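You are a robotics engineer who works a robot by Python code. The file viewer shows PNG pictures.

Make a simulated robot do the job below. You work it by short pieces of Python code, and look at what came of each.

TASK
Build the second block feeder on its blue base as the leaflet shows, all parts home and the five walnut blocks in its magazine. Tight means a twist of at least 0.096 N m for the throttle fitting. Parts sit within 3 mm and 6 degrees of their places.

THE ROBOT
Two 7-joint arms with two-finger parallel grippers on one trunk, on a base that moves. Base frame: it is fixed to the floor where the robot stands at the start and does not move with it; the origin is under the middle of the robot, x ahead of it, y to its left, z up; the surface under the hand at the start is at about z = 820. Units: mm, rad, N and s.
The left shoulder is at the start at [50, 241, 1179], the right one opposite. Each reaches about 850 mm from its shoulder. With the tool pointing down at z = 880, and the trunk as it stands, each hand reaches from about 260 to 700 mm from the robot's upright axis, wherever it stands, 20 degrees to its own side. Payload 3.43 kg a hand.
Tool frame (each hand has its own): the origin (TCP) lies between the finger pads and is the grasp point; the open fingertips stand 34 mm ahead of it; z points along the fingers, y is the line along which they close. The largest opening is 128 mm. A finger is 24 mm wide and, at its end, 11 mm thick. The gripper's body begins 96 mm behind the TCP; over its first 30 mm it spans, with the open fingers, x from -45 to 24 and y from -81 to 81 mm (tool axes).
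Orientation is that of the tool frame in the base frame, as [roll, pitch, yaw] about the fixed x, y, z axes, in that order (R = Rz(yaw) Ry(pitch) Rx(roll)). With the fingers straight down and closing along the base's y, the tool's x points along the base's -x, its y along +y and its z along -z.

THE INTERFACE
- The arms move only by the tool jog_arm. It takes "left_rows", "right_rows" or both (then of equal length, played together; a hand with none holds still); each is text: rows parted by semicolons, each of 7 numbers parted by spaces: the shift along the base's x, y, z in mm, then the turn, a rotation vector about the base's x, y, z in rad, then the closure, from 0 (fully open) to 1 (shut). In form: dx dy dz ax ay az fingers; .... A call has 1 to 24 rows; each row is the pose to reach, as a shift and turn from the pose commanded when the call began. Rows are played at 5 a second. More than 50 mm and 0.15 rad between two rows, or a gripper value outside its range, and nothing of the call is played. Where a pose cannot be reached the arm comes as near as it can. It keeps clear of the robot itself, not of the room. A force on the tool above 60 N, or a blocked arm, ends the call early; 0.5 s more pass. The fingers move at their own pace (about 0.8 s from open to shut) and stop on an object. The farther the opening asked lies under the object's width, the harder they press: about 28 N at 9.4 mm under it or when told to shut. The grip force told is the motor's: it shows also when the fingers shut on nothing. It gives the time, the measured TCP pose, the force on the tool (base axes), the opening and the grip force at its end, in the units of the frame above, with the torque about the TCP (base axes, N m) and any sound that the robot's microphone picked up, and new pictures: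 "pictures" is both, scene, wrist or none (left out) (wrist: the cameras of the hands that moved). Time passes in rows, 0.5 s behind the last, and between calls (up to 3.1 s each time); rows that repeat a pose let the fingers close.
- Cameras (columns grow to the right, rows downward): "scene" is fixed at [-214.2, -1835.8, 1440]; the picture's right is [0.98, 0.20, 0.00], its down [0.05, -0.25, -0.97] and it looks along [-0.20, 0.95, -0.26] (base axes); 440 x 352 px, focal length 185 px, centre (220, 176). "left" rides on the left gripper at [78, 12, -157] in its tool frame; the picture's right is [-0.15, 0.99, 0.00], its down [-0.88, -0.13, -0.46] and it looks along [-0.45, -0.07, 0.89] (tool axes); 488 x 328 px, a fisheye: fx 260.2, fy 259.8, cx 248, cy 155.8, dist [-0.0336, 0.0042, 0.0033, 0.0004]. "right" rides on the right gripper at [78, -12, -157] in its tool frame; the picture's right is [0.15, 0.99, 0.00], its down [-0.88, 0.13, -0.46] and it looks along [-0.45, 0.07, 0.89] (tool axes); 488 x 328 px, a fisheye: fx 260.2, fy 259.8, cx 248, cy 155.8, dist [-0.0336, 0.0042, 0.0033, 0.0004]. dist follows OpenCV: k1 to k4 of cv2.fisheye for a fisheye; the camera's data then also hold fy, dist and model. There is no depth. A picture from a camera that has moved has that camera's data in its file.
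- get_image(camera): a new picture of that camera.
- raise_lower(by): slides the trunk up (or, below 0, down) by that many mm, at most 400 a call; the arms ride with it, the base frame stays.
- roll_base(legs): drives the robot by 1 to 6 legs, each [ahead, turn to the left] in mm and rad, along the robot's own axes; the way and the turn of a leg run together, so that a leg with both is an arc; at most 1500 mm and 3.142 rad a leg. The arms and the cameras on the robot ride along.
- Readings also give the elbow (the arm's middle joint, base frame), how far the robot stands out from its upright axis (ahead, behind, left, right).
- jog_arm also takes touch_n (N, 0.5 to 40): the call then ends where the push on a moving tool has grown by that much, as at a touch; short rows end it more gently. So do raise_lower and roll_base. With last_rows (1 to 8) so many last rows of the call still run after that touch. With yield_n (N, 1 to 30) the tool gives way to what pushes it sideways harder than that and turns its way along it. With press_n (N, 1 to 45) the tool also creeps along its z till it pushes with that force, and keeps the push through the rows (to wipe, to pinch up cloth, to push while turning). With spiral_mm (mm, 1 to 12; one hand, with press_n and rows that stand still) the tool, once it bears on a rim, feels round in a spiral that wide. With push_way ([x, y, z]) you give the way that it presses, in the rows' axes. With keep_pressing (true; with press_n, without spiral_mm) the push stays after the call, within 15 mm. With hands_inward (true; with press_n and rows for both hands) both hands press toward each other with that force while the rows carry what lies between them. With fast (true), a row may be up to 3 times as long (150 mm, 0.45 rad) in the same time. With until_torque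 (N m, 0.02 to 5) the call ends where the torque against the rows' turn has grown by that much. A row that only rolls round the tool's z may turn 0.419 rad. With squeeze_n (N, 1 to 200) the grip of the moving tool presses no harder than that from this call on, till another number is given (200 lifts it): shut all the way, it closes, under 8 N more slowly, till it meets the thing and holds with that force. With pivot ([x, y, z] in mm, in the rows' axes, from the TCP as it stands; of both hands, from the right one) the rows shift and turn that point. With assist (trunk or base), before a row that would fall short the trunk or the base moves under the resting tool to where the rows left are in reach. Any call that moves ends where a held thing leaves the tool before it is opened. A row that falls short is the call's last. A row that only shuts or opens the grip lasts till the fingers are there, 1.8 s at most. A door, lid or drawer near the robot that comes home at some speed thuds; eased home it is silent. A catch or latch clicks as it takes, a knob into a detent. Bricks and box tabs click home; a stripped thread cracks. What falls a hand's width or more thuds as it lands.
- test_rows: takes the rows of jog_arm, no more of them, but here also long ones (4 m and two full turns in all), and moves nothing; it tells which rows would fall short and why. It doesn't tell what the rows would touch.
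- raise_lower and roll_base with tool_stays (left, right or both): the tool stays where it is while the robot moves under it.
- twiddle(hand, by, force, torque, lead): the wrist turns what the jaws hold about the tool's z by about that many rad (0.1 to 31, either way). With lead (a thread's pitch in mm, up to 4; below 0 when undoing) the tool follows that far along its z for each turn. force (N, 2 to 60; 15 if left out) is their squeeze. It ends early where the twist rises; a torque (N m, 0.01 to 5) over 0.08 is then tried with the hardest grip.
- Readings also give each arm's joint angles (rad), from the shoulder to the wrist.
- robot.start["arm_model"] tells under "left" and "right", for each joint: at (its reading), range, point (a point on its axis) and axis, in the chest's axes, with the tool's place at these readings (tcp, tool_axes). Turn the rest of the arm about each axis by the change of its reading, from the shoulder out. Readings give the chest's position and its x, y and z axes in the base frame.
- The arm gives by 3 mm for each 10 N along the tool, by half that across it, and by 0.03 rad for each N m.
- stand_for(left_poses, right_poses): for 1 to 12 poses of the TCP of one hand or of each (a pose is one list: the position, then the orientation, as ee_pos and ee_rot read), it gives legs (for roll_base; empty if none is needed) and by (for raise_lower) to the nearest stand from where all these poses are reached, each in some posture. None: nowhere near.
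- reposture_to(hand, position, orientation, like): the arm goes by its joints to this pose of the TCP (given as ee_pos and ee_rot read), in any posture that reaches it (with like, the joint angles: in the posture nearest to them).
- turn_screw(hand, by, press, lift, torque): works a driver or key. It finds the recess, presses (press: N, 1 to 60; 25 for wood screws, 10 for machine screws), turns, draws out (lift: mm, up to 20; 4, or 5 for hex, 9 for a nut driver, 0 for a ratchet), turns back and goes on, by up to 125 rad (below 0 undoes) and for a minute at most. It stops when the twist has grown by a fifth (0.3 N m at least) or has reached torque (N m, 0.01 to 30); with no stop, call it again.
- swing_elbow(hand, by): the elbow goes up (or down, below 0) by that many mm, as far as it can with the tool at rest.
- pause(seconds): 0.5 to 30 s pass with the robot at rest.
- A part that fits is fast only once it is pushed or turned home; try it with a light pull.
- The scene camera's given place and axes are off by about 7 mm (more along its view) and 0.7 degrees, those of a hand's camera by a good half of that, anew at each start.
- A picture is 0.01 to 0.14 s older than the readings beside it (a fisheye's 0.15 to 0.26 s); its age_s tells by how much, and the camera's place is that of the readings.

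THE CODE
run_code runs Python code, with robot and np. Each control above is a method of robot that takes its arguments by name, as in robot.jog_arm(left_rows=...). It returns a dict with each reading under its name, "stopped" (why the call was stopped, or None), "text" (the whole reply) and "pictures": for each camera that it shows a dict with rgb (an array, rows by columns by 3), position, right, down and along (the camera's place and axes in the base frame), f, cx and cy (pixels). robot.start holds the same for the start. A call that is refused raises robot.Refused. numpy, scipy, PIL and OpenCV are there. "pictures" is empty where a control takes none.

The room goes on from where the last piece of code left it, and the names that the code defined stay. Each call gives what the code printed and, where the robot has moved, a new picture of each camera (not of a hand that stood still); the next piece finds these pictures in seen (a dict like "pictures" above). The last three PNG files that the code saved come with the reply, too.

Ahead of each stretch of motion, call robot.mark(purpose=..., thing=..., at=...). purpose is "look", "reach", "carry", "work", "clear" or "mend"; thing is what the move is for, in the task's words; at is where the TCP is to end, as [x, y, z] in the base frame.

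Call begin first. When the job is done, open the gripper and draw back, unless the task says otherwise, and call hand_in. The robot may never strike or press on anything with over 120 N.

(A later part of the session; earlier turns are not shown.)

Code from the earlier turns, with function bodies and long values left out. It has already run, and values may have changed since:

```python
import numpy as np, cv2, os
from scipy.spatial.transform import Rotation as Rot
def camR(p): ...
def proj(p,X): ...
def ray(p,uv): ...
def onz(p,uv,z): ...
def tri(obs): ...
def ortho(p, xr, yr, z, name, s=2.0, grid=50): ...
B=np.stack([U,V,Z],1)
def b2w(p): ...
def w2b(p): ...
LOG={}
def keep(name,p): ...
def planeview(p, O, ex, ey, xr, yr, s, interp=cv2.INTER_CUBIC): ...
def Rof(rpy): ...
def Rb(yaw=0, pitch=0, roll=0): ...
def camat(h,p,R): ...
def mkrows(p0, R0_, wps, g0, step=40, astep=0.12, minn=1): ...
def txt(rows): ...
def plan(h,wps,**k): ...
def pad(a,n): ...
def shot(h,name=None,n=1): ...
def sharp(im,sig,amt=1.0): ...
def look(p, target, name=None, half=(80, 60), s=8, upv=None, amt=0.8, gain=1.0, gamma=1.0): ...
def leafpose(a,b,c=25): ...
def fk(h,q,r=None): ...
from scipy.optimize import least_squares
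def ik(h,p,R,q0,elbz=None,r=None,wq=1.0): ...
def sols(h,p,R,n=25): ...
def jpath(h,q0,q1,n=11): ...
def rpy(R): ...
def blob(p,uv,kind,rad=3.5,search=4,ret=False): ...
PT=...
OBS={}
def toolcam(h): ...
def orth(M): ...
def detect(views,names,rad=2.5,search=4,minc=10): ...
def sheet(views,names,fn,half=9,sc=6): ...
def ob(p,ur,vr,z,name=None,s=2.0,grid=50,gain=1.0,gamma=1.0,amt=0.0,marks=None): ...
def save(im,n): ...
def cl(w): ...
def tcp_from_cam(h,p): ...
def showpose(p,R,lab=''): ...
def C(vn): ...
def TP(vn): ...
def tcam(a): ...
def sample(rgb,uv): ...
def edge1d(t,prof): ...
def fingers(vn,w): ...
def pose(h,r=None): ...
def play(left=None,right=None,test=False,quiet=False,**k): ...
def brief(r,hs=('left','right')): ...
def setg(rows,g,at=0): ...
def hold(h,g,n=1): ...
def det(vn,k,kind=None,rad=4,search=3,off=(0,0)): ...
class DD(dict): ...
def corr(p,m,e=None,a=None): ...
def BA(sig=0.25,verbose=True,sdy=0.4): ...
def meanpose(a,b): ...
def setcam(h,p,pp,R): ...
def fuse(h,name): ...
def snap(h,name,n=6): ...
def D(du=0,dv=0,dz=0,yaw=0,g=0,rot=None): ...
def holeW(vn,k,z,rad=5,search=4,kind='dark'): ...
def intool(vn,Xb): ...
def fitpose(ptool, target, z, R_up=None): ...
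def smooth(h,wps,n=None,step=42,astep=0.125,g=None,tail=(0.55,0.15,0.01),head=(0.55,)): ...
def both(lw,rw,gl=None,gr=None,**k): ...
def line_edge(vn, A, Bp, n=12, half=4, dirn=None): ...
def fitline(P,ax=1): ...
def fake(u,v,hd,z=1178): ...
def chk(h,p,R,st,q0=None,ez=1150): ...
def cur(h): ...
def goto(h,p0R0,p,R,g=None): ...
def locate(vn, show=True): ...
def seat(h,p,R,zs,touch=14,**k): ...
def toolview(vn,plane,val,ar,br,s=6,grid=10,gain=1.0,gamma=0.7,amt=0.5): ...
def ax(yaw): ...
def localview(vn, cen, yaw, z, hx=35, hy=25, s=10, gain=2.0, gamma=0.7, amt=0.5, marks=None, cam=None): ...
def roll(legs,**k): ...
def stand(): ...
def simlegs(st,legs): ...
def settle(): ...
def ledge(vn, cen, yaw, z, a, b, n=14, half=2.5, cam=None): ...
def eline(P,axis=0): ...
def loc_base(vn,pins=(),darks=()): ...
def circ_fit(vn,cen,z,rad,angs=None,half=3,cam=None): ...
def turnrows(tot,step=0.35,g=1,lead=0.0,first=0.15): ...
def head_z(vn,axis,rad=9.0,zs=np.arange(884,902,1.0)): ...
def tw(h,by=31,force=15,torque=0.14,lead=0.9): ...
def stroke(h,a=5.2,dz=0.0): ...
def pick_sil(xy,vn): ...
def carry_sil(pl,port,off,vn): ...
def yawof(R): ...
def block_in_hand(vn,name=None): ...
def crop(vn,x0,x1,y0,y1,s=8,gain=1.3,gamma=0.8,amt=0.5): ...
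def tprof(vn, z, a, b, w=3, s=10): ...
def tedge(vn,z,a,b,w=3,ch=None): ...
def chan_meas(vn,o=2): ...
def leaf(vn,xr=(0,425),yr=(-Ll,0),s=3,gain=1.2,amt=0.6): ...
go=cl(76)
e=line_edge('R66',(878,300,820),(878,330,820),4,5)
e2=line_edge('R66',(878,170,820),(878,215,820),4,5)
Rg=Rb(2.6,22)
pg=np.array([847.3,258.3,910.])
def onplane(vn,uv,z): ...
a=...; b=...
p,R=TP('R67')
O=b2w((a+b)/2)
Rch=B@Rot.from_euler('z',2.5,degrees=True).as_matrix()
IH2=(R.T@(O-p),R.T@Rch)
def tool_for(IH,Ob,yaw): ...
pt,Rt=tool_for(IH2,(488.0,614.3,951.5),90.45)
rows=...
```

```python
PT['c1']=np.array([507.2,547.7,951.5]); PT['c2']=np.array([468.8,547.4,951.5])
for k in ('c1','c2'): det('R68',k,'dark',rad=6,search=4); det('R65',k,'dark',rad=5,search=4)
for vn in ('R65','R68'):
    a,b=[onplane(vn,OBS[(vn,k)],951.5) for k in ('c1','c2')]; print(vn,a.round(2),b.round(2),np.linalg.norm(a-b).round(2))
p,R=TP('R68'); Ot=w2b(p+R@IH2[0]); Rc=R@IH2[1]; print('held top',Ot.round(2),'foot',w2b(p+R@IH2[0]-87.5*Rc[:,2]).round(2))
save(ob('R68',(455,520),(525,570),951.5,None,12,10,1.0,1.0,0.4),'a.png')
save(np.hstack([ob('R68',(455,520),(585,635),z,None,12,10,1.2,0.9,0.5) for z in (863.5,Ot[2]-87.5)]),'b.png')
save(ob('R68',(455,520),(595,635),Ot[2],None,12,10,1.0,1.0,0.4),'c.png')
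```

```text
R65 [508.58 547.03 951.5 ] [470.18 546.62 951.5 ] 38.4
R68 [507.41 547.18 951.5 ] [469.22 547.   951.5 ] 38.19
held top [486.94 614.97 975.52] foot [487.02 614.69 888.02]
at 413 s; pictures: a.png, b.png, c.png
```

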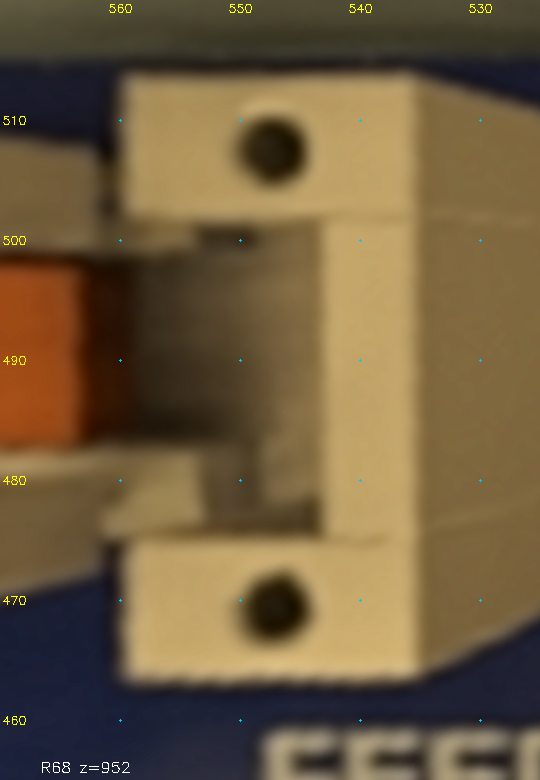

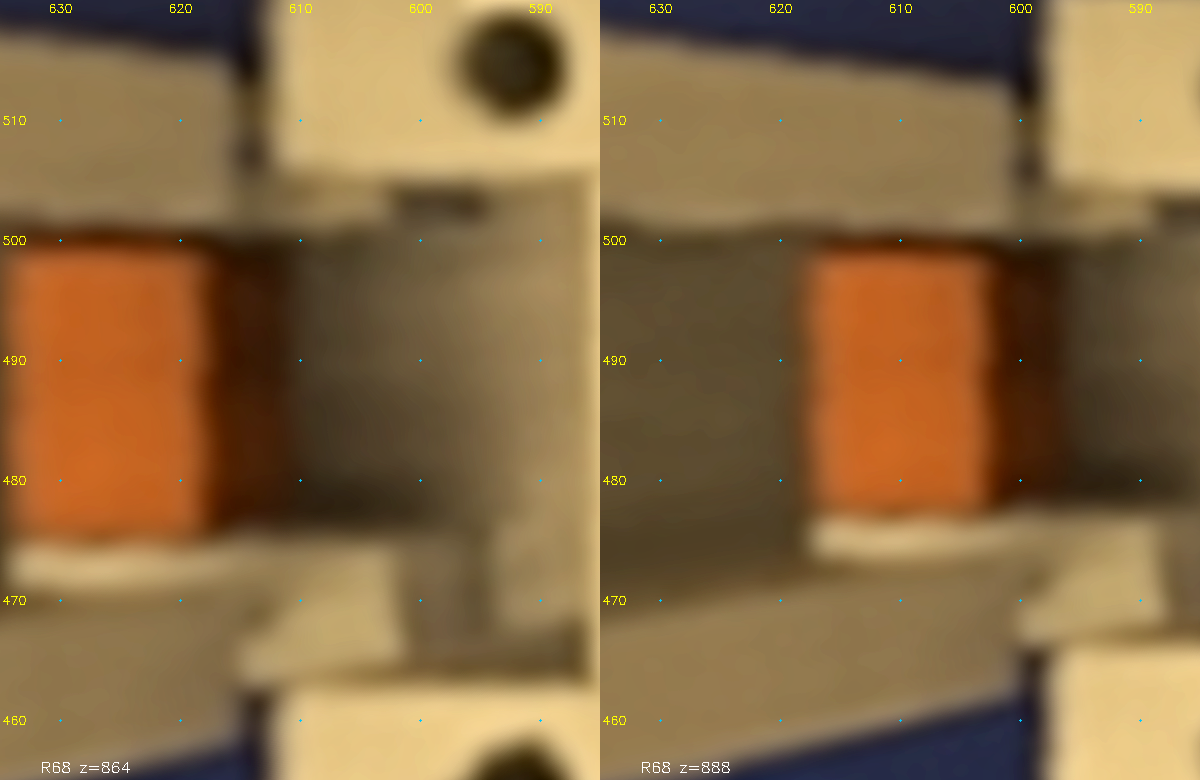

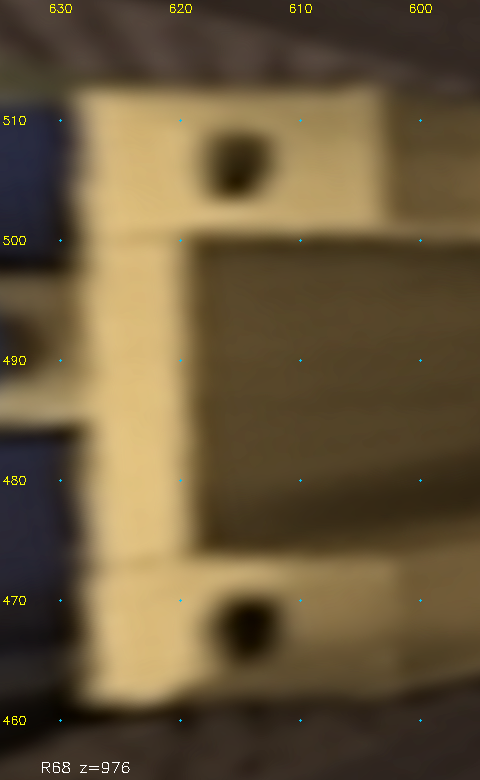

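```python
robot.mark(purpose='work',thing='second magazine channel onto its pins',at=b2w([487.7,606.2,954.5]).round().tolist())
r=seat('right',(487.7,606.2),Rb(90.25,22.6),[975,971,967,963,959,955,952,949,947],touch=14)
r2=settle(); print([l for l in r2['text'].split('\n') if not l.startswith(('left','right','chest','trunk'))]); snap('right','R69',8)
save(crop('R69',195,310,20,175,7,1.0,0.9),'b.png')
```

```text
t=415.1 stopped=None
 right b=[490.1 606.3 953.6] rpy=[-0.1 23.1 90.1] F=[ 0.3 -0.9 10.2] T=[-0.106  0.032 -0.03 ] w=49.4 g=27.7 q=[ 1.49  0.22 -1.57  1.9  -1.83  1.21 -2.69]
['clock: 415.6', 'robot x, y, heading: [87.0, 423.2, 0.524]', 'stands out: [428.0, 280.0, 613.0, 339.0]']
R69 pic-read [-3.2 -0.5 -0.6] [-4.5 -0.9  0.3]  [488.53 606.1  953.29] [-0.12 23.02 90.15]
at 416 s; pictures: scene, right, b.png
```

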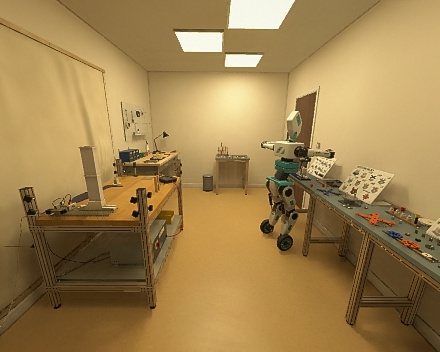

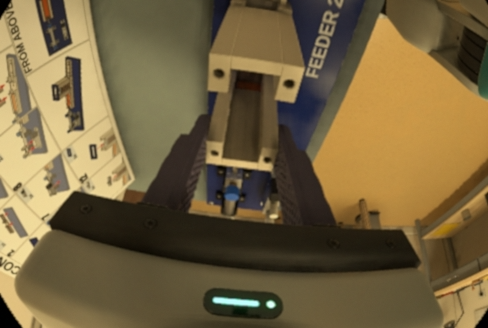

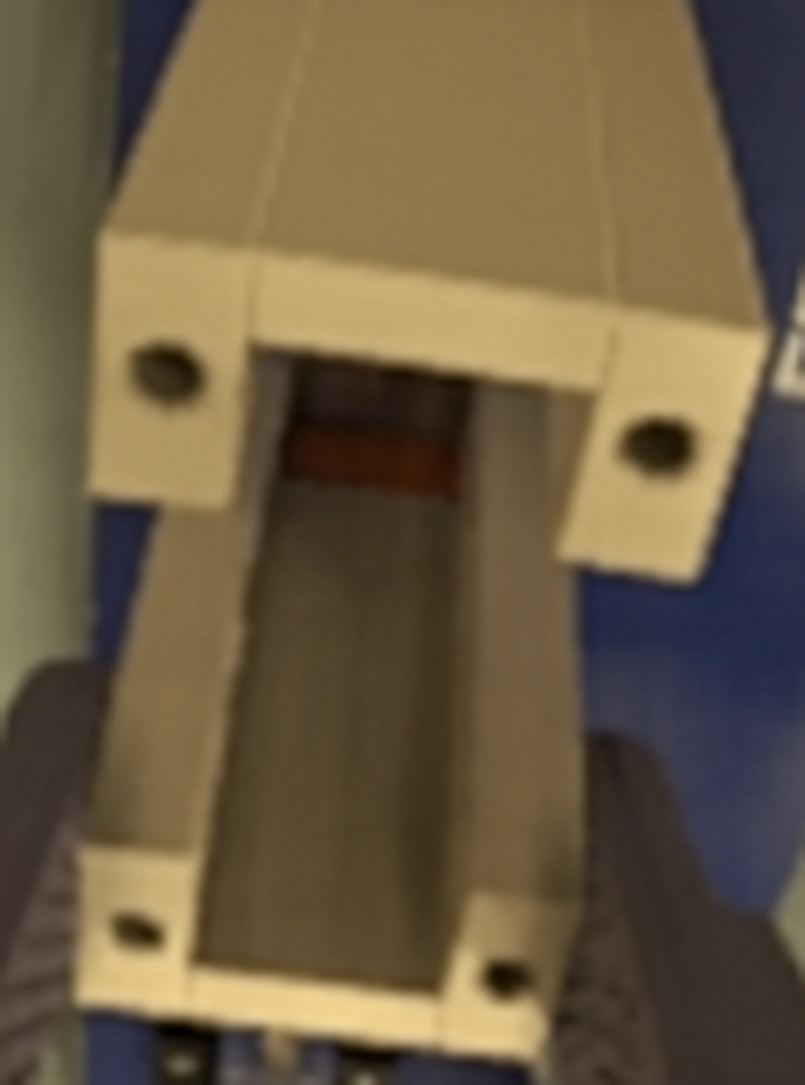

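```python
rows=np.array([D(0,0,-z,0,1.0) for z in (2.5,5,7,7)])
r=play(None,rows,touch_n=16)
snap('right','R70',6)
for k in ('c1','c2'): det('R70',k,'dark',rad=6,search=4)
PT['d1']=np.array([506.9,614.3,951.5]); PT['d2']=np.array([468.5,614.0,951.5])
for k in ('d1','d2'): det('R70',k,'dark',rad=5,search=4)
print([onplane('R70',OBS[('R70',k)],951.5).round(2) for k in ('c1','c2','d1','d2')])
save(ob('R70',(455,520),(525,635),951.5,None,10,10,1.0,1.0,0.4),'a.png')
```

```text
t=416.6 stopped=None
 right b=[490.1 606.6 953.3] rpy=[-0.3 23.4 90.2] F=[ 0.7 -1.9 24.4] T=[-0.195  0.092  0.03 ] w=49.8 g=28.0 q=[ 1.49  0.22 -1.57  1.9  -1.83  1.21 -2.69]
R70 pic-read [-3.5 -0.2 -0.9] [-0.9  1.9  2. ]  [488.35 606.46 952.84] [-0.21 23.35 90.28]
[array([507.95, 546.73, 951.5 ]), array([469.68, 546.49, 951.5 ]), array([507.2 , 613.44, 951.5 ]), array([468.8 , 612.62, 951.5 ])]
at 417 s; pictures: scene, a.png
```

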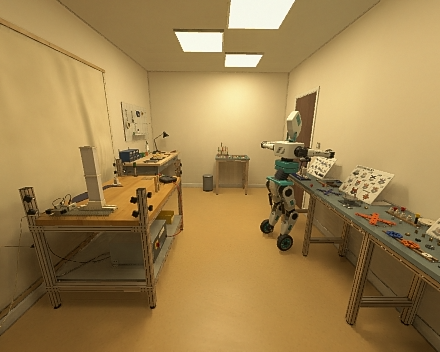

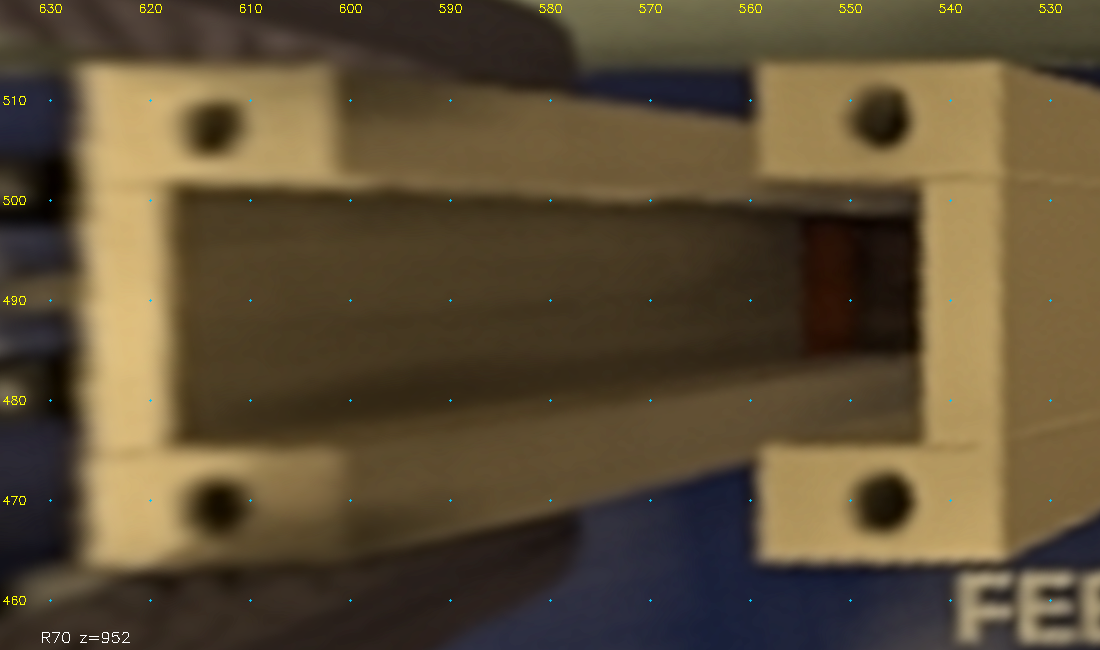

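```python
robot.mark(purpose='clear',thing='second magazine channel',at=b2w([488,600,1002]).round().tolist())
rows=np.vstack([D(0,0,7,0,1.0),D(0,0,12,0,1.0),D(0,0,12,0,go),D(0,-2,32,0,go),D(0,-6,62,0,go)])
r=play(None,rows)
snap('right','R71',4)
gb=cl(42)
rw=[((540,545,1015),Rb(75,16),None),((690,350,960),Rb(2,1),None),((705,328,905),Rb(-4),None)]
lw=[((440,670,1008),Rb(90.45),None),((488.3,581.0,994),Rb(90.45),None)]
L_,R_=both(lw,rw,None,gb)
t=play(L_,R_,test=True)
```

```text
t=418.4 stopped=None
 right b=[ 487.9  600.9 1003.6] rpy=[-0.3 22.8 90.2] F=[ 0.6 -0.5  0.2] T=[ 0.018  0.037 -0.03 ] w=75.7 g=0.1 q=[ 1.57  0.24 -1.49  1.93 -1.71  1.29 -2.69]
R71 pic-read [-1.1 -2.  -0.3] [-3.1  1.1  2.1]  [ 487.33  599.88 1003.43] [-0.23 22.71 90.24]
17 rows: every row is in reach
at 418 s; pictures: scene, right
```

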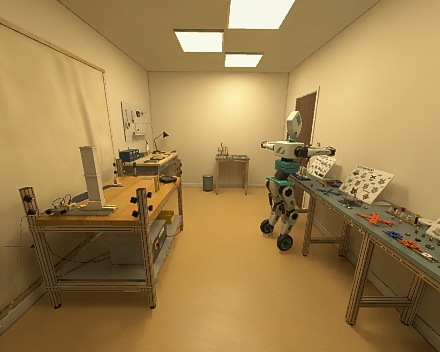

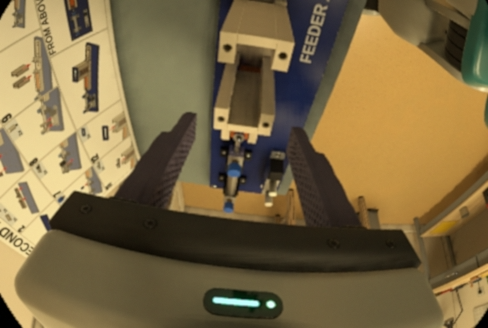

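```python
pl=pose('left')[0]; pr=pose('right')[0]
print(np.linalg.norm((pl+L_[:,:3])-(pr+R_[:,:3]),axis=1).round())
robot.mark(purpose='carry',thing='first walnut block',at=b2w([488.3,581,883]).round().tolist())
r=play(L_,R_); settle(); snap('left','L72',8); snap('right','R72',6)
save(cv2.resize(LOG['L72']['rgb'],None,fx=2.5,fy=2.5,interpolation=cv2.INTER_CUBIC),'a.png')
save(cv2.resize(LOG['R72']['rgb'],None,fx=2.5,fy=2.5,interpolation=cv2.INTER_CUBIC),'b.png')
```

```text
[321. 329. 336. 336. 336. 336. 336. 337. 337. 338. 339. 340. 340. 343. 344. 345. 345.]
t=422.1 stopped=None
 left b=[486.8 580.8 992.8] rpy=[-0.3 -0.2 90.5] F=[ 0.5  0.6 -0.3] T=[-0.008  0.012 -0.01 ] w=23.7 g=28.0 q=[ 1.54  0.49 -1.4   2.03 -1.52  1.72 -0.34]
 right b=[706.3 327.6 904.8] rpy=[ 0.1 -0.1 -3.8] F=[-0.  -1.1  0.1] T=[ 0.023 -0.035 -0.03 ] w=41.7 g=0.2 q=[ 1.52  0.79 -1.65  1.65 -1.62  1.46 -1.9 ]
L72 pic-read [ 2.1 -0.6  1.1] [-2.1  1.3  0.7]  [487.71 580.62 993.33] [-0.23 -0.29 90.49]
R72 pic-read [-1.5  0.3 -1. ] [-2.1  0.8 -1.2]  [705.32 327.99 904.49] [ 0.14 -0.08 -3.81]
at 423 s; pictures: scene, right, left, a.png, b.png
```

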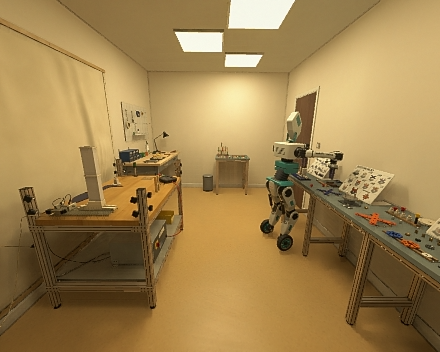

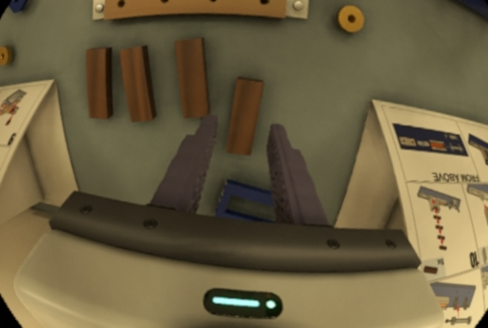

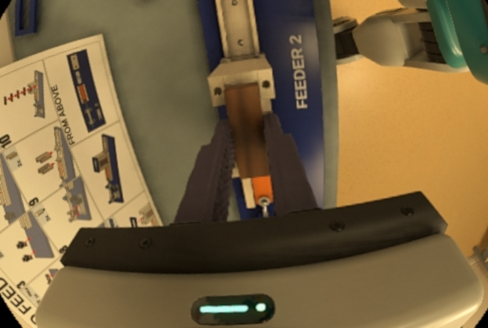

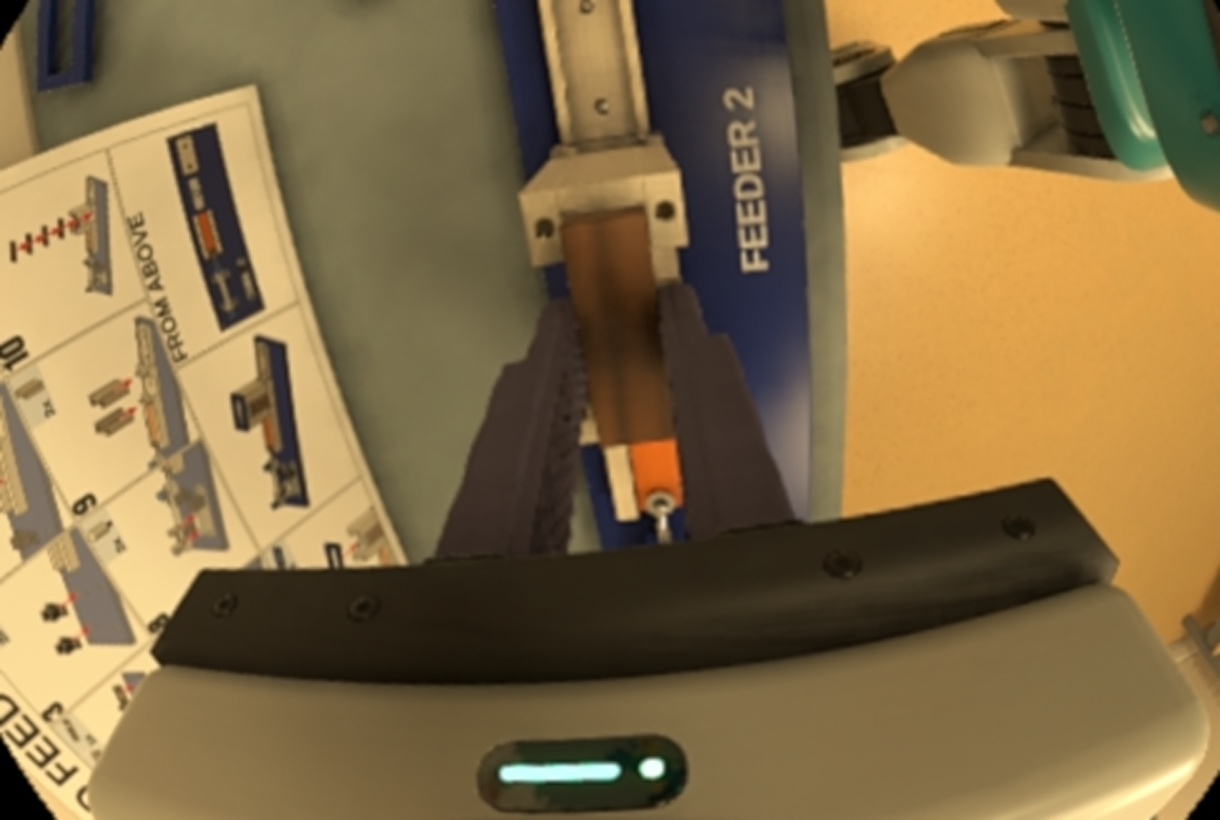

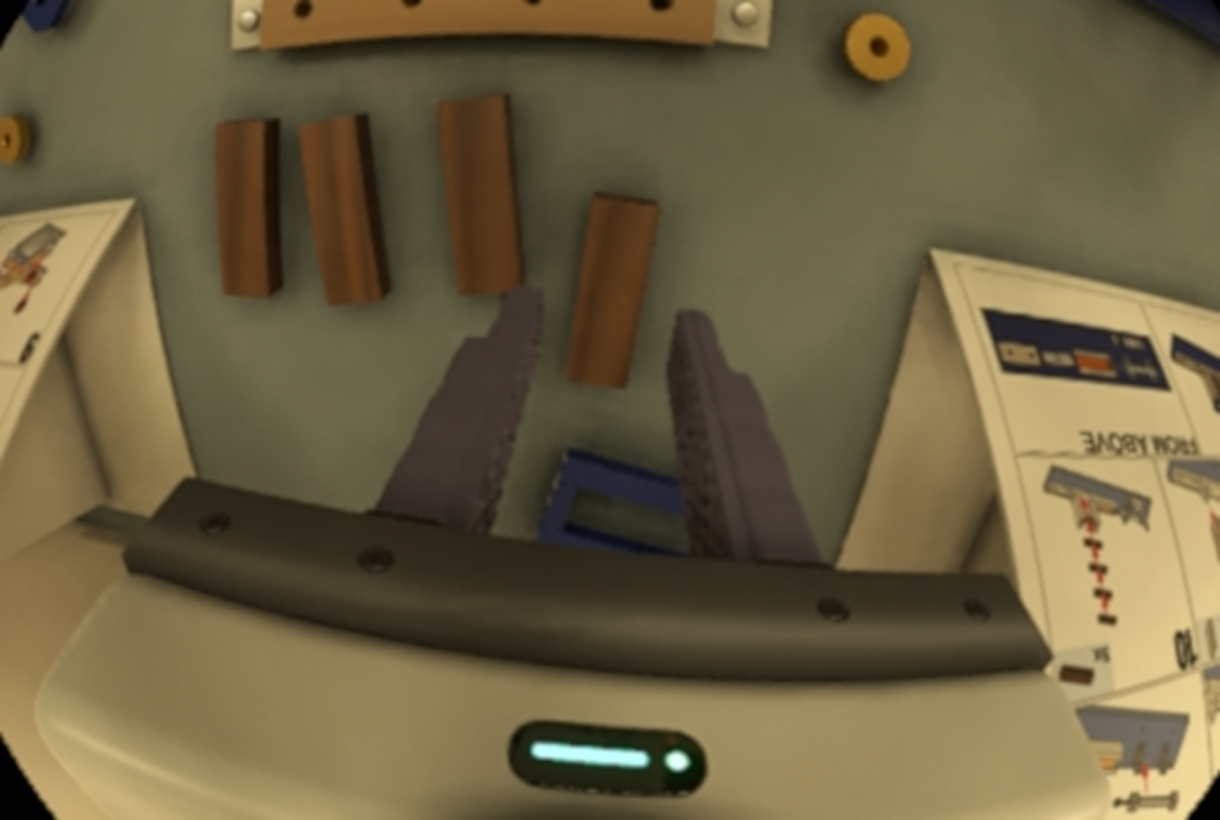

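```python
for k in ('c1','c2'): det('L72',k,'dark',rad=5,search=3)
a,b=[onplane('L72',OBS[('L72',k)],951.5) for k in ('c1','c2')]; print(a.round(2),b.round(2),np.linalg.norm(a-b).round(2))
p=w2b(TP('L72')[0]); zb=p[2]-35.8; print('block bottom',zb)
save(np.vstack([ob('L72',(458,518),(525,640),z,None,10,10,1.3,0.8,0.4) for z in (951.5,zb+14)]),'a.png')
save(ob('L72',(458,518),(525,575),zb,None,14,10,1.5,0.7,0.4),'c.png')
save(ob('R72',(620,760),(150,360),834,None,6,10,1.6,0.8,0.4),'b.png')
```

```text
[507.45 547.08 951.5 ] [469.54 546.75 951.5 ] 37.91
block bottom 957.5331730569249
at 423 s; pictures: a.png, c.png, b.png
```

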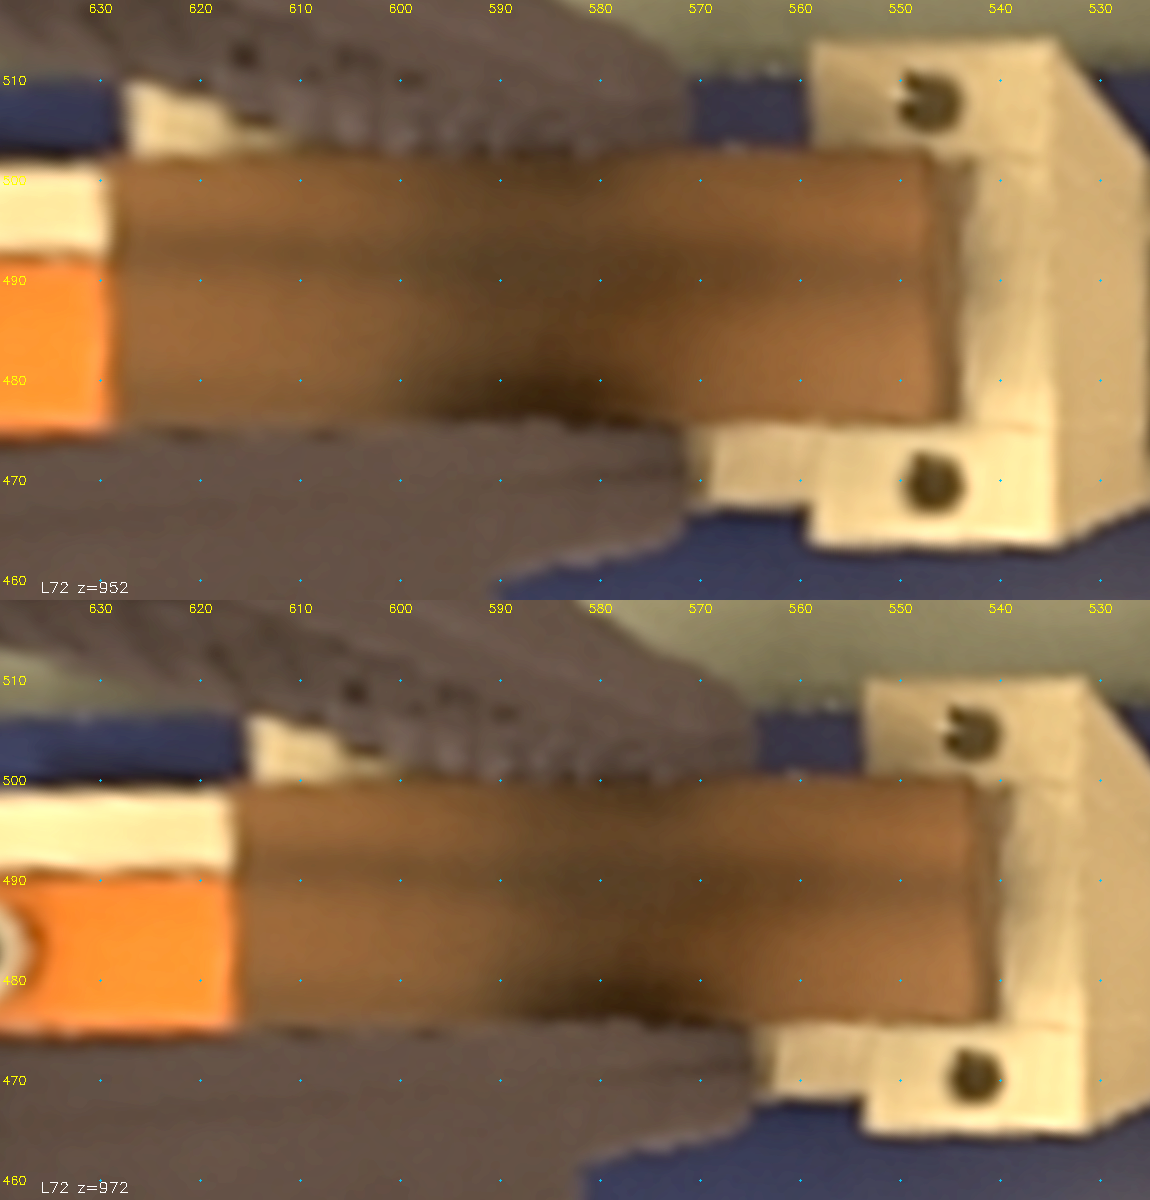

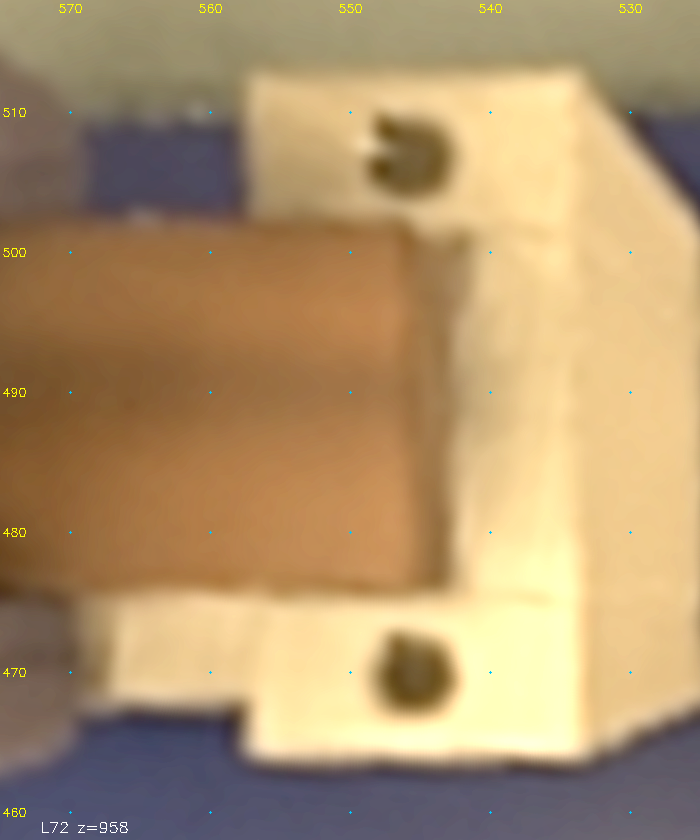

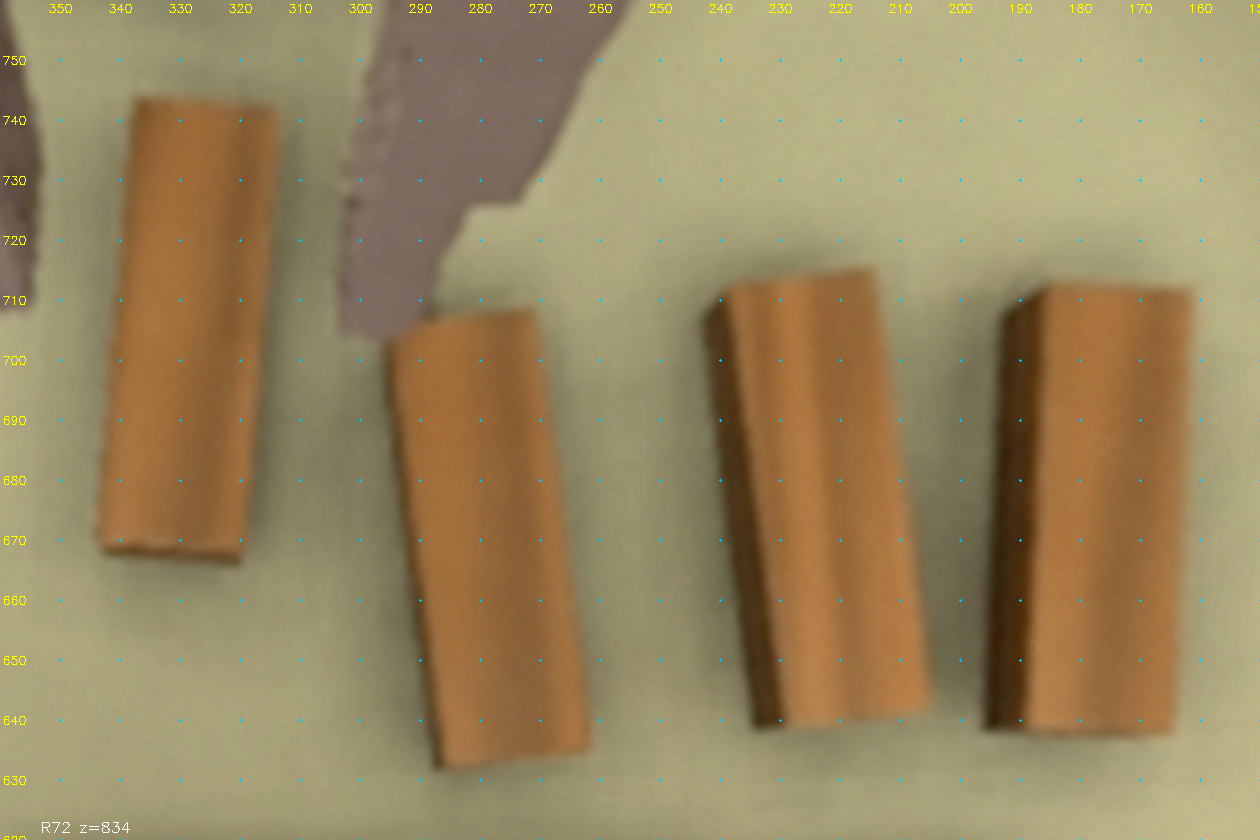

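```python
r=seat('left',(488.1,581.6),Rb(90.45,-0.15,-0.1),[991,988.5,986,983,978,960,940,920,900,888,884,881,879],touch=5)
settle(); snap('left','L73',6)
save(cv2.resize(LOG['L73']['rgb'],None,fx=2.5,fy=2.5,interpolation=cv2.INTER_CUBIC),'a.png')
```

```text
t=428.6 stopped=stopped in row 13 (left hand): the force on the tool changed by as much as was asked; the commanded pose now lies on the row's line, as far along as the tool got
 left b=[489.2 581.6 882.4] rpy=[ 0.1  0.2 90.5] F=[0.5 0.5 0.8] T=[-0.04  -0.043  0.   ] w=23.7 g=28.3 q=[ 1.35  0.5  -1.57  2.   -1.78  1.56 -0.38]
  > stopped in row 13 (left hand): the force on the tool changed by as much as was asked; the commanded pose now lies on the row's line, as far along as the tool got
L73 pic-read [ 2.4  0.1 -0.9] [-2.6  0.5 -0.7]  [490.38 581.66 881.94] [ 0.16  0.15 90.51]
at 429 s; pictures: scene, left, a.png
```

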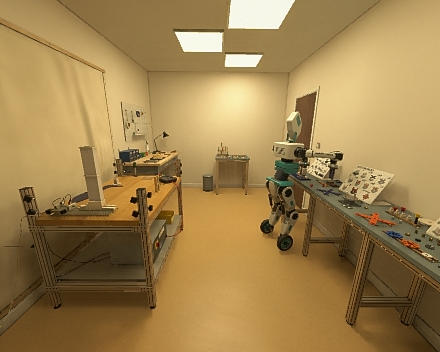

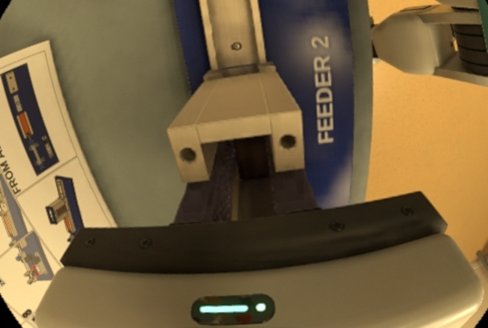

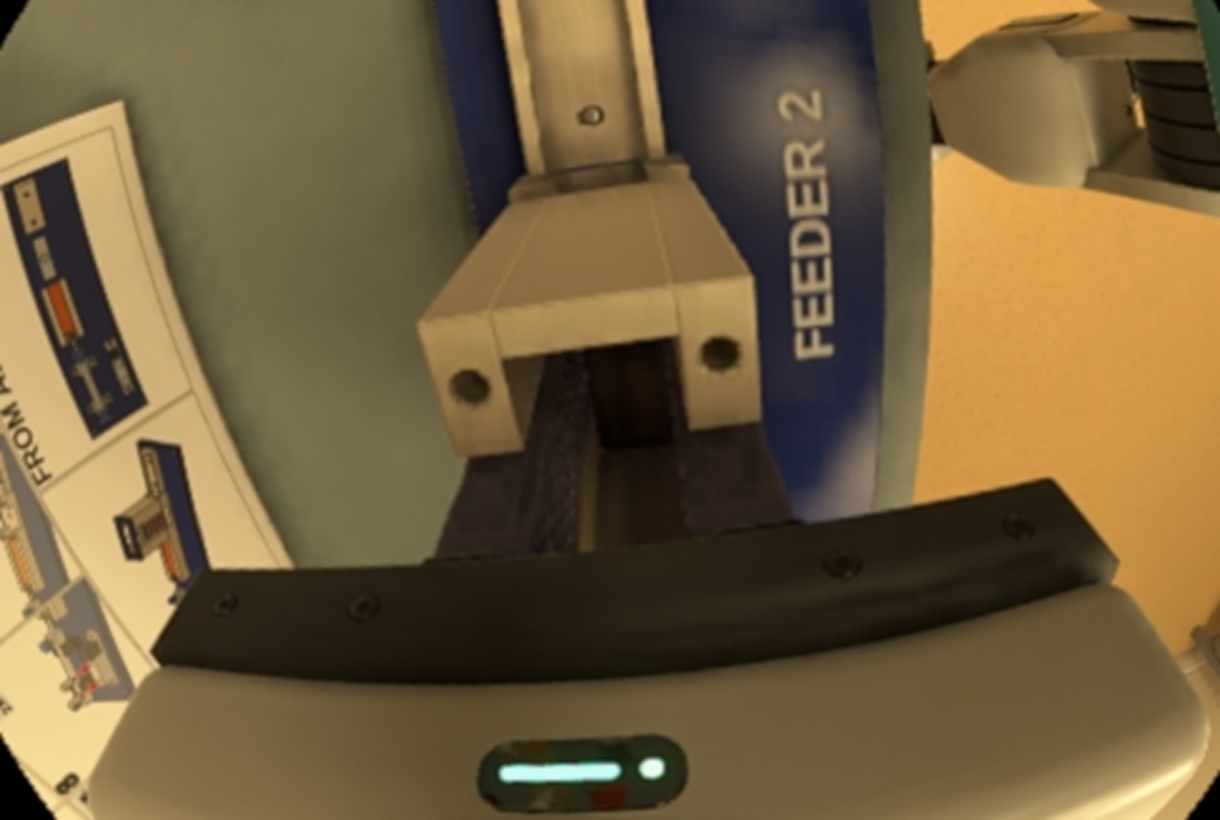

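```python
from scipy.ndimage import gaussian_filter1d as gf
def box_sil(vn,cen,yaw,zb,H,L,W,half=2.5,xs=(-30,-22,-14,14,22,30),ys=(-7,-2,2,7),cam=None):
    # silhouette edges of a box; returns offsets of each edge from the model, in the box's axes
    o=w2b((C(vn) if cam is None else cam)['position']); d=o[:2]-np.array(cen[:2]); cx=d@ax(yaw)[:2]; cy=d@ax(yaw+90)[:2]; out={}
    for s in (1,-1):
        z=zb if s*cx>L/2 else zb+H
        out['x%+d'%s]=ledge(vn,np.array(cen),yaw,z,(s*L/2,ys[0]),(s*L/2,ys[-1]),len(ys),half)-[s*L/2,0]
        z=zb if s*cy>W/2 else zb+H
        out['y%+d'%s]=np.vstack([ledge(vn,np.array(cen),yaw,z,(xs[0],s*W/2),(xs[2],s*W/2),3,half),ledge(vn,np.array(cen),yaw,z,(xs[3],s*W/2),(xs[5],s*W/2),3,half)])-[0,s*W/2]
    return out
def fit_block(vn,cen,yaw,zb=820,H=15,L=74,W=24,show=True,**k):
    cen=np.array(cen[:2],float)
    for it in range(3):
        e=box_sil(vn,cen,yaw,zb,H,L,W,**k)
        x1,x2=np.nanmedian(e['x+1'][:,0]),np.nanmedian(e['x-1'][:,0]); f=[np.polyfit(*e[k_][~np.isnan(e[k_][:,1])].T,1) for k_ in ('y+1','y-1')]
        cen=cen+ax(yaw)[:2]*(x1+x2)/2+ax(yaw+90)[:2]*(f[0][1]+f[1][1])/2; yaw+=np.degrees((f[0][0]+f[1][0])/2)
    if show: print(vn,cen.round(2),'yaw %.2f  L %.2f W %.2f  slopes %.2f %.2f'%(yaw,L+x1-x2,W+f[0][1]-f[1][1],np.degrees(f[0][0]),np.degrees(f[1][0])))
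    return cen,yaw
BL=[fit_block('R72',c,y) for c,y in (((705.6,328.7),-4.8),((670.5,278),7),((676.5,221.5),7),((675,175),-2.5))]
```

```text
R72 [705.62 328.72] yaw -5.00  L 74.31 W 24.68  slopes 0.02 -0.04
R72 [670.15 278.47] yaw 7.24  L 74.18 W 24.62  slopes -0.02 0.09
R72 [676.83 221.86] yaw 7.36  L 74.28 W 24.02  slopes -0.04 0.12
R72 [674.88 175.14] yaw -2.29  L 74.47 W 23.78  slopes -0.08 0.11
at 429 s; pictures: none, as the robot has not moved
```

```python
robot.mark(purpose='reach',thing='second walnut block (left hand lets go of the first)',at=b2w([705.6,328.7,857]).round().tolist())
gl=cl(38); c,y=BL[0]
R_=smooth('right',[((c[0],c[1],857),Rb(y),None)],n=5,g=gb)
L_=np.array([D(0,0,z,0,gl) for z in (20,60,100,118,120)])
L_=np.vstack([hold('left',gl),L_,L_[-1]]); R_=np.vstack([hold('right',gb),R_,np.r_[R_[-1,:6],1.0]])
print(len(L_),len(R_))
r=play(L_,R_); settle(); snap('right','R74',6); snap('left','L74',4)
p,R=TP('R74'); cb,yb=fit_block('R74',c,y,xs=(-34,-28,-22,26,30,34)); print('TCP',w2b(p).round(2),yawof(R))
save(cv2.resize(LOG['L74']['rgb'],None,fx=2.5,fy=2.5,interpolation=cv2.INTER_CUBIC),'a.png')
save(localview('R74',cb,yb,835,50,25,8,gain=1.5),'b.png')
```

```text
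7 7
t=431.7 stopped=None
 left b=[ 489.3  582.8 1002.1] rpy=[ 0.1  0.3 90.4] F=[-1.3  0.1  0.3] T=[-0.018 -0.037 -0.03 ] w=38.2 g=0.0 q=[ 1.55  0.48 -1.38  2.01 -1.51  1.74 -0.35]
 right b=[707.4 328.9 857.4] rpy=[ 0.1  0.  -5.3] F=[ 0.1 -0.4 -0.1] T=[ 0.035 -0.028  0.02 ] w=23.7 g=28.1 q=[ 1.44  0.77 -1.68  1.61 -1.68  1.37 -1.88]
R74 pic-read [-1.5 -0.  -0.4] [-0.4  2.   1.9]  [706.52 328.88 857.18] [ 0.07 -0.06 -5.27]
L74 pic-read [ 1.4 -1.7 -1.5] [-2.6  0.4  2.1]  [ 490.02  581.94 1001.36] [ 0.16  0.27 90.48]
R74 [707.1  328.47] yaw -5.93  L 73.75 W 25.14  slopes 0.46 -0.67
TCP [706.52 328.88 857.18] -5.267567194069565
at 432 s; pictures: scene, right, left, a.png, b.png
```

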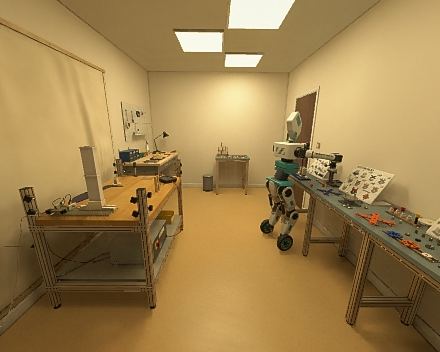

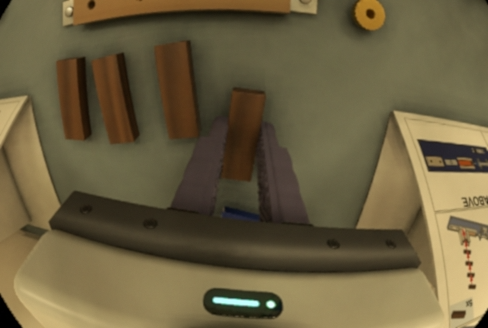

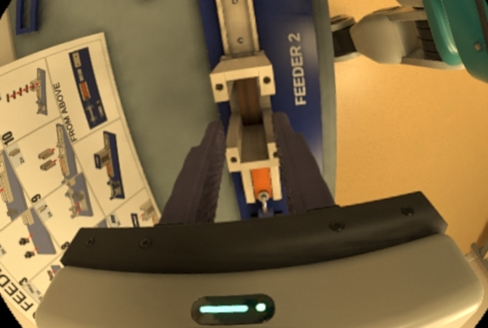

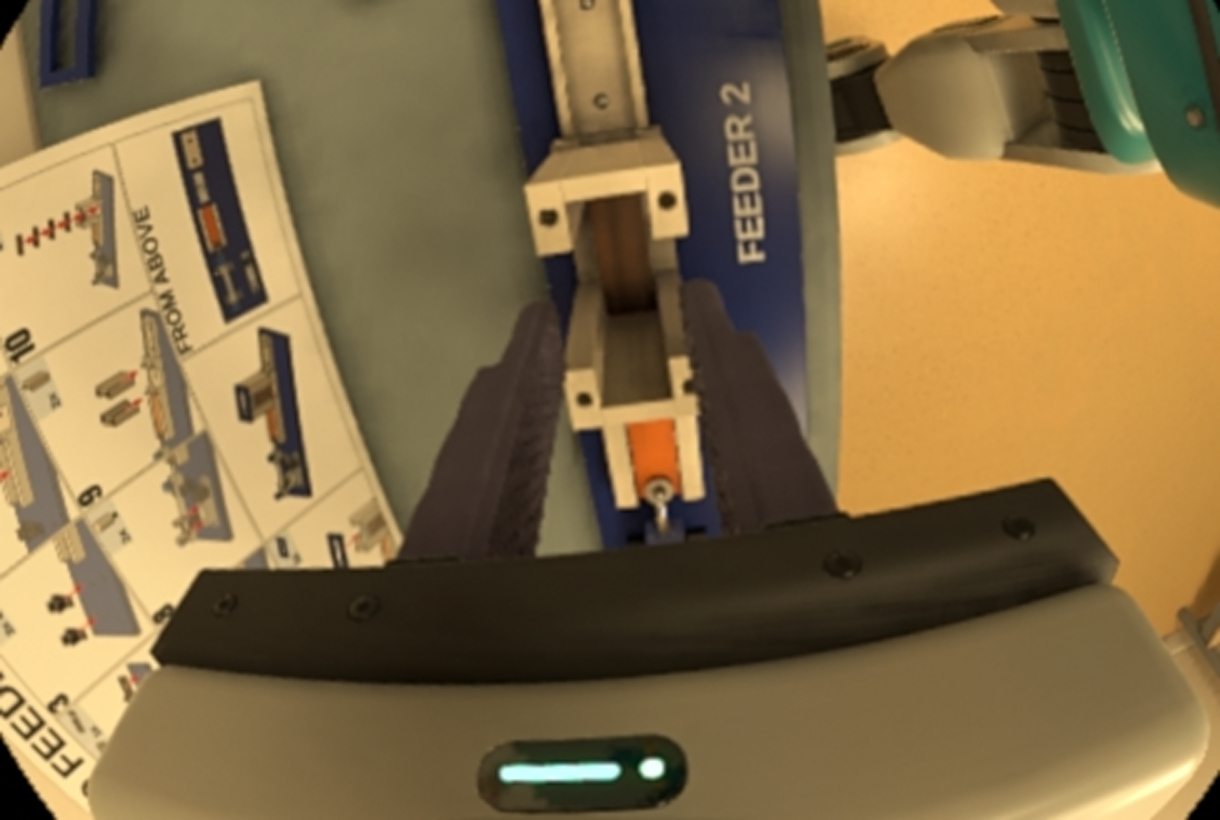

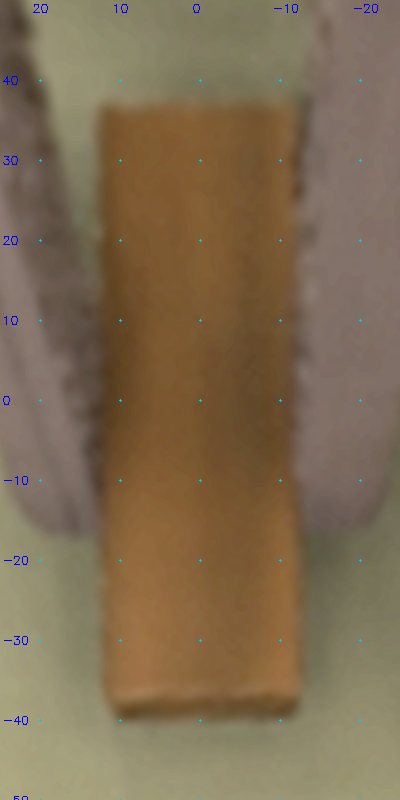

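```python
RM=Rb(-89.55)
def carry_wps(c,y,off): return [((c[0],c[1],885),Rb(y),None),((c[0]-35,c[1]+40,975),Rb(y-15),None),((510,555,1003),Rb(-86),None),((488.4,580.7+off,995),RM,None)]
lw=[((337,877,1010),Rb(90),None)]
L_,R_=both(lw,carry_wps((706.5,328.9),-5.27,0.6))
pl=pose('left')[0]; pr=pose('right')[0]
print(np.linalg.norm((pl+L_[:,:3])-(pr+R_[:,:3]),axis=1).round()); print(w2b(pr+R_[:,:3]).round())
t=play(L_,R_,test=True)
```

```text
[367. 362. 359. 358. 356. 354. 353. 351. 350. 349. 348. 347. 342. 335. 333. 333.]
[[ 706.  329.  880.]
 [ 694.  343.  917.]
 [ 680.  359.  952.]
 [ 665.  377.  976.]
 [ 647.  397.  979.]
 [ 630.  417.  982.]
 [ 613.  437.  985.]
 [ 595.  457.  988.]
 [ 578.  477.  991.]
 [ 561.  497.  994.]
 [ 543.  516.  997.]
 [ 526.  536. 1000.]
 [ 507.  559. 1001.]
 [ 492.  576.  997.]
 [ 489.  581.  995.]
 [ 488.  581.  995.]]
16 rows: every row is in reach
at 432 s; pictures: scene
```

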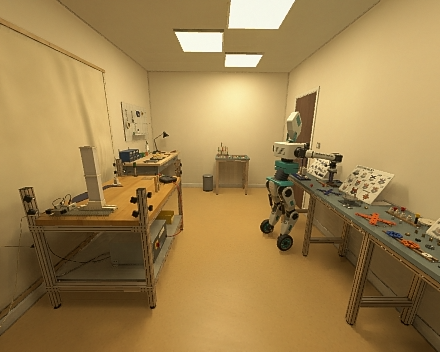

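```python
def carry_wps(c,y,off): return [((c[0],c[1],885),Rb(y),None),((c[0]-35,c[1]+40,985),Rb(y-15),None),((505,561,1012),Rb(-87),None),((488.4,580.7+off,995),RM,None)]
L_,R_=both(lw,carry_wps((706.5,328.9),-5.27,0.6))
robot.mark(purpose='carry',thing='second walnut block',at=b2w([488.4,581.3,899]).round().tolist())
r=play(L_,R_); settle(); snap('right','R75',8)
def mag_view(vn,bot=37.2):
    p=w2b(TP(vn)[0]); zb=p[2]-bot
    for k in ('d1','d2'): det(vn,k,'dark',rad=5,search=3)
    a,b=[onplane(vn,OBS[(vn,k)],951.5) for k in ('d1','d2')]; print('holes',a.round(2),b.round(2),np.linalg.norm(a-b).round(2),'block bottom',zb.round(1))
    save(np.vstack([ob(vn,(458,518),(525,640),z,None,10,10,1.3,0.8,0.4) for z in (951.5,zb+15)]),'a.png')
    return p,zb,a,b
p,zb,a,b=mag_view('R75')
fit_block('R75',(p[0],p[1]-0.6),-89.55,zb=zb,xs=(-34,-28,-22,26,30,34),half=1.8)
```

```text
t=435.9 stopped=None
 left b=[ 333.7  877.9 1011.1] rpy=[-0.2 -0.2 90. ] F=[-0.1  0.4 -0.1] T=[-0.006  0.022 -0.01 ] w=38.2 g=0.1 q=[ 1.42  1.62 -1.21  2.2  -1.44  1.73 -1.3 ]
 right b=[486.3 581.  995.1] rpy=[ -0.1  -0.  -89.4] F=[-0.1  0.7  0.2] T=[ 0.006 -0.022  0.01 ] w=23.7 g=27.9 q=[ 1.72  0.02 -1.58  1.64 -1.42  1.56  0.35]
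R75 pic-read [-0.  -1.7 -0.5] [ 1.6 -0.9 -0.5]  [486.26 580.04 994.83] [ -0.06  -0.05 -89.34]
holes [505.51 613.48 951.5 ] [467.22 613.93 951.5 ] 38.29 block bottom 957.6
R75 [486.14 579.52] yaw -89.05  L 73.92 W 24.08  slopes -0.05 0.25
at 436 s; pictures: scene, right, left, a.png
```

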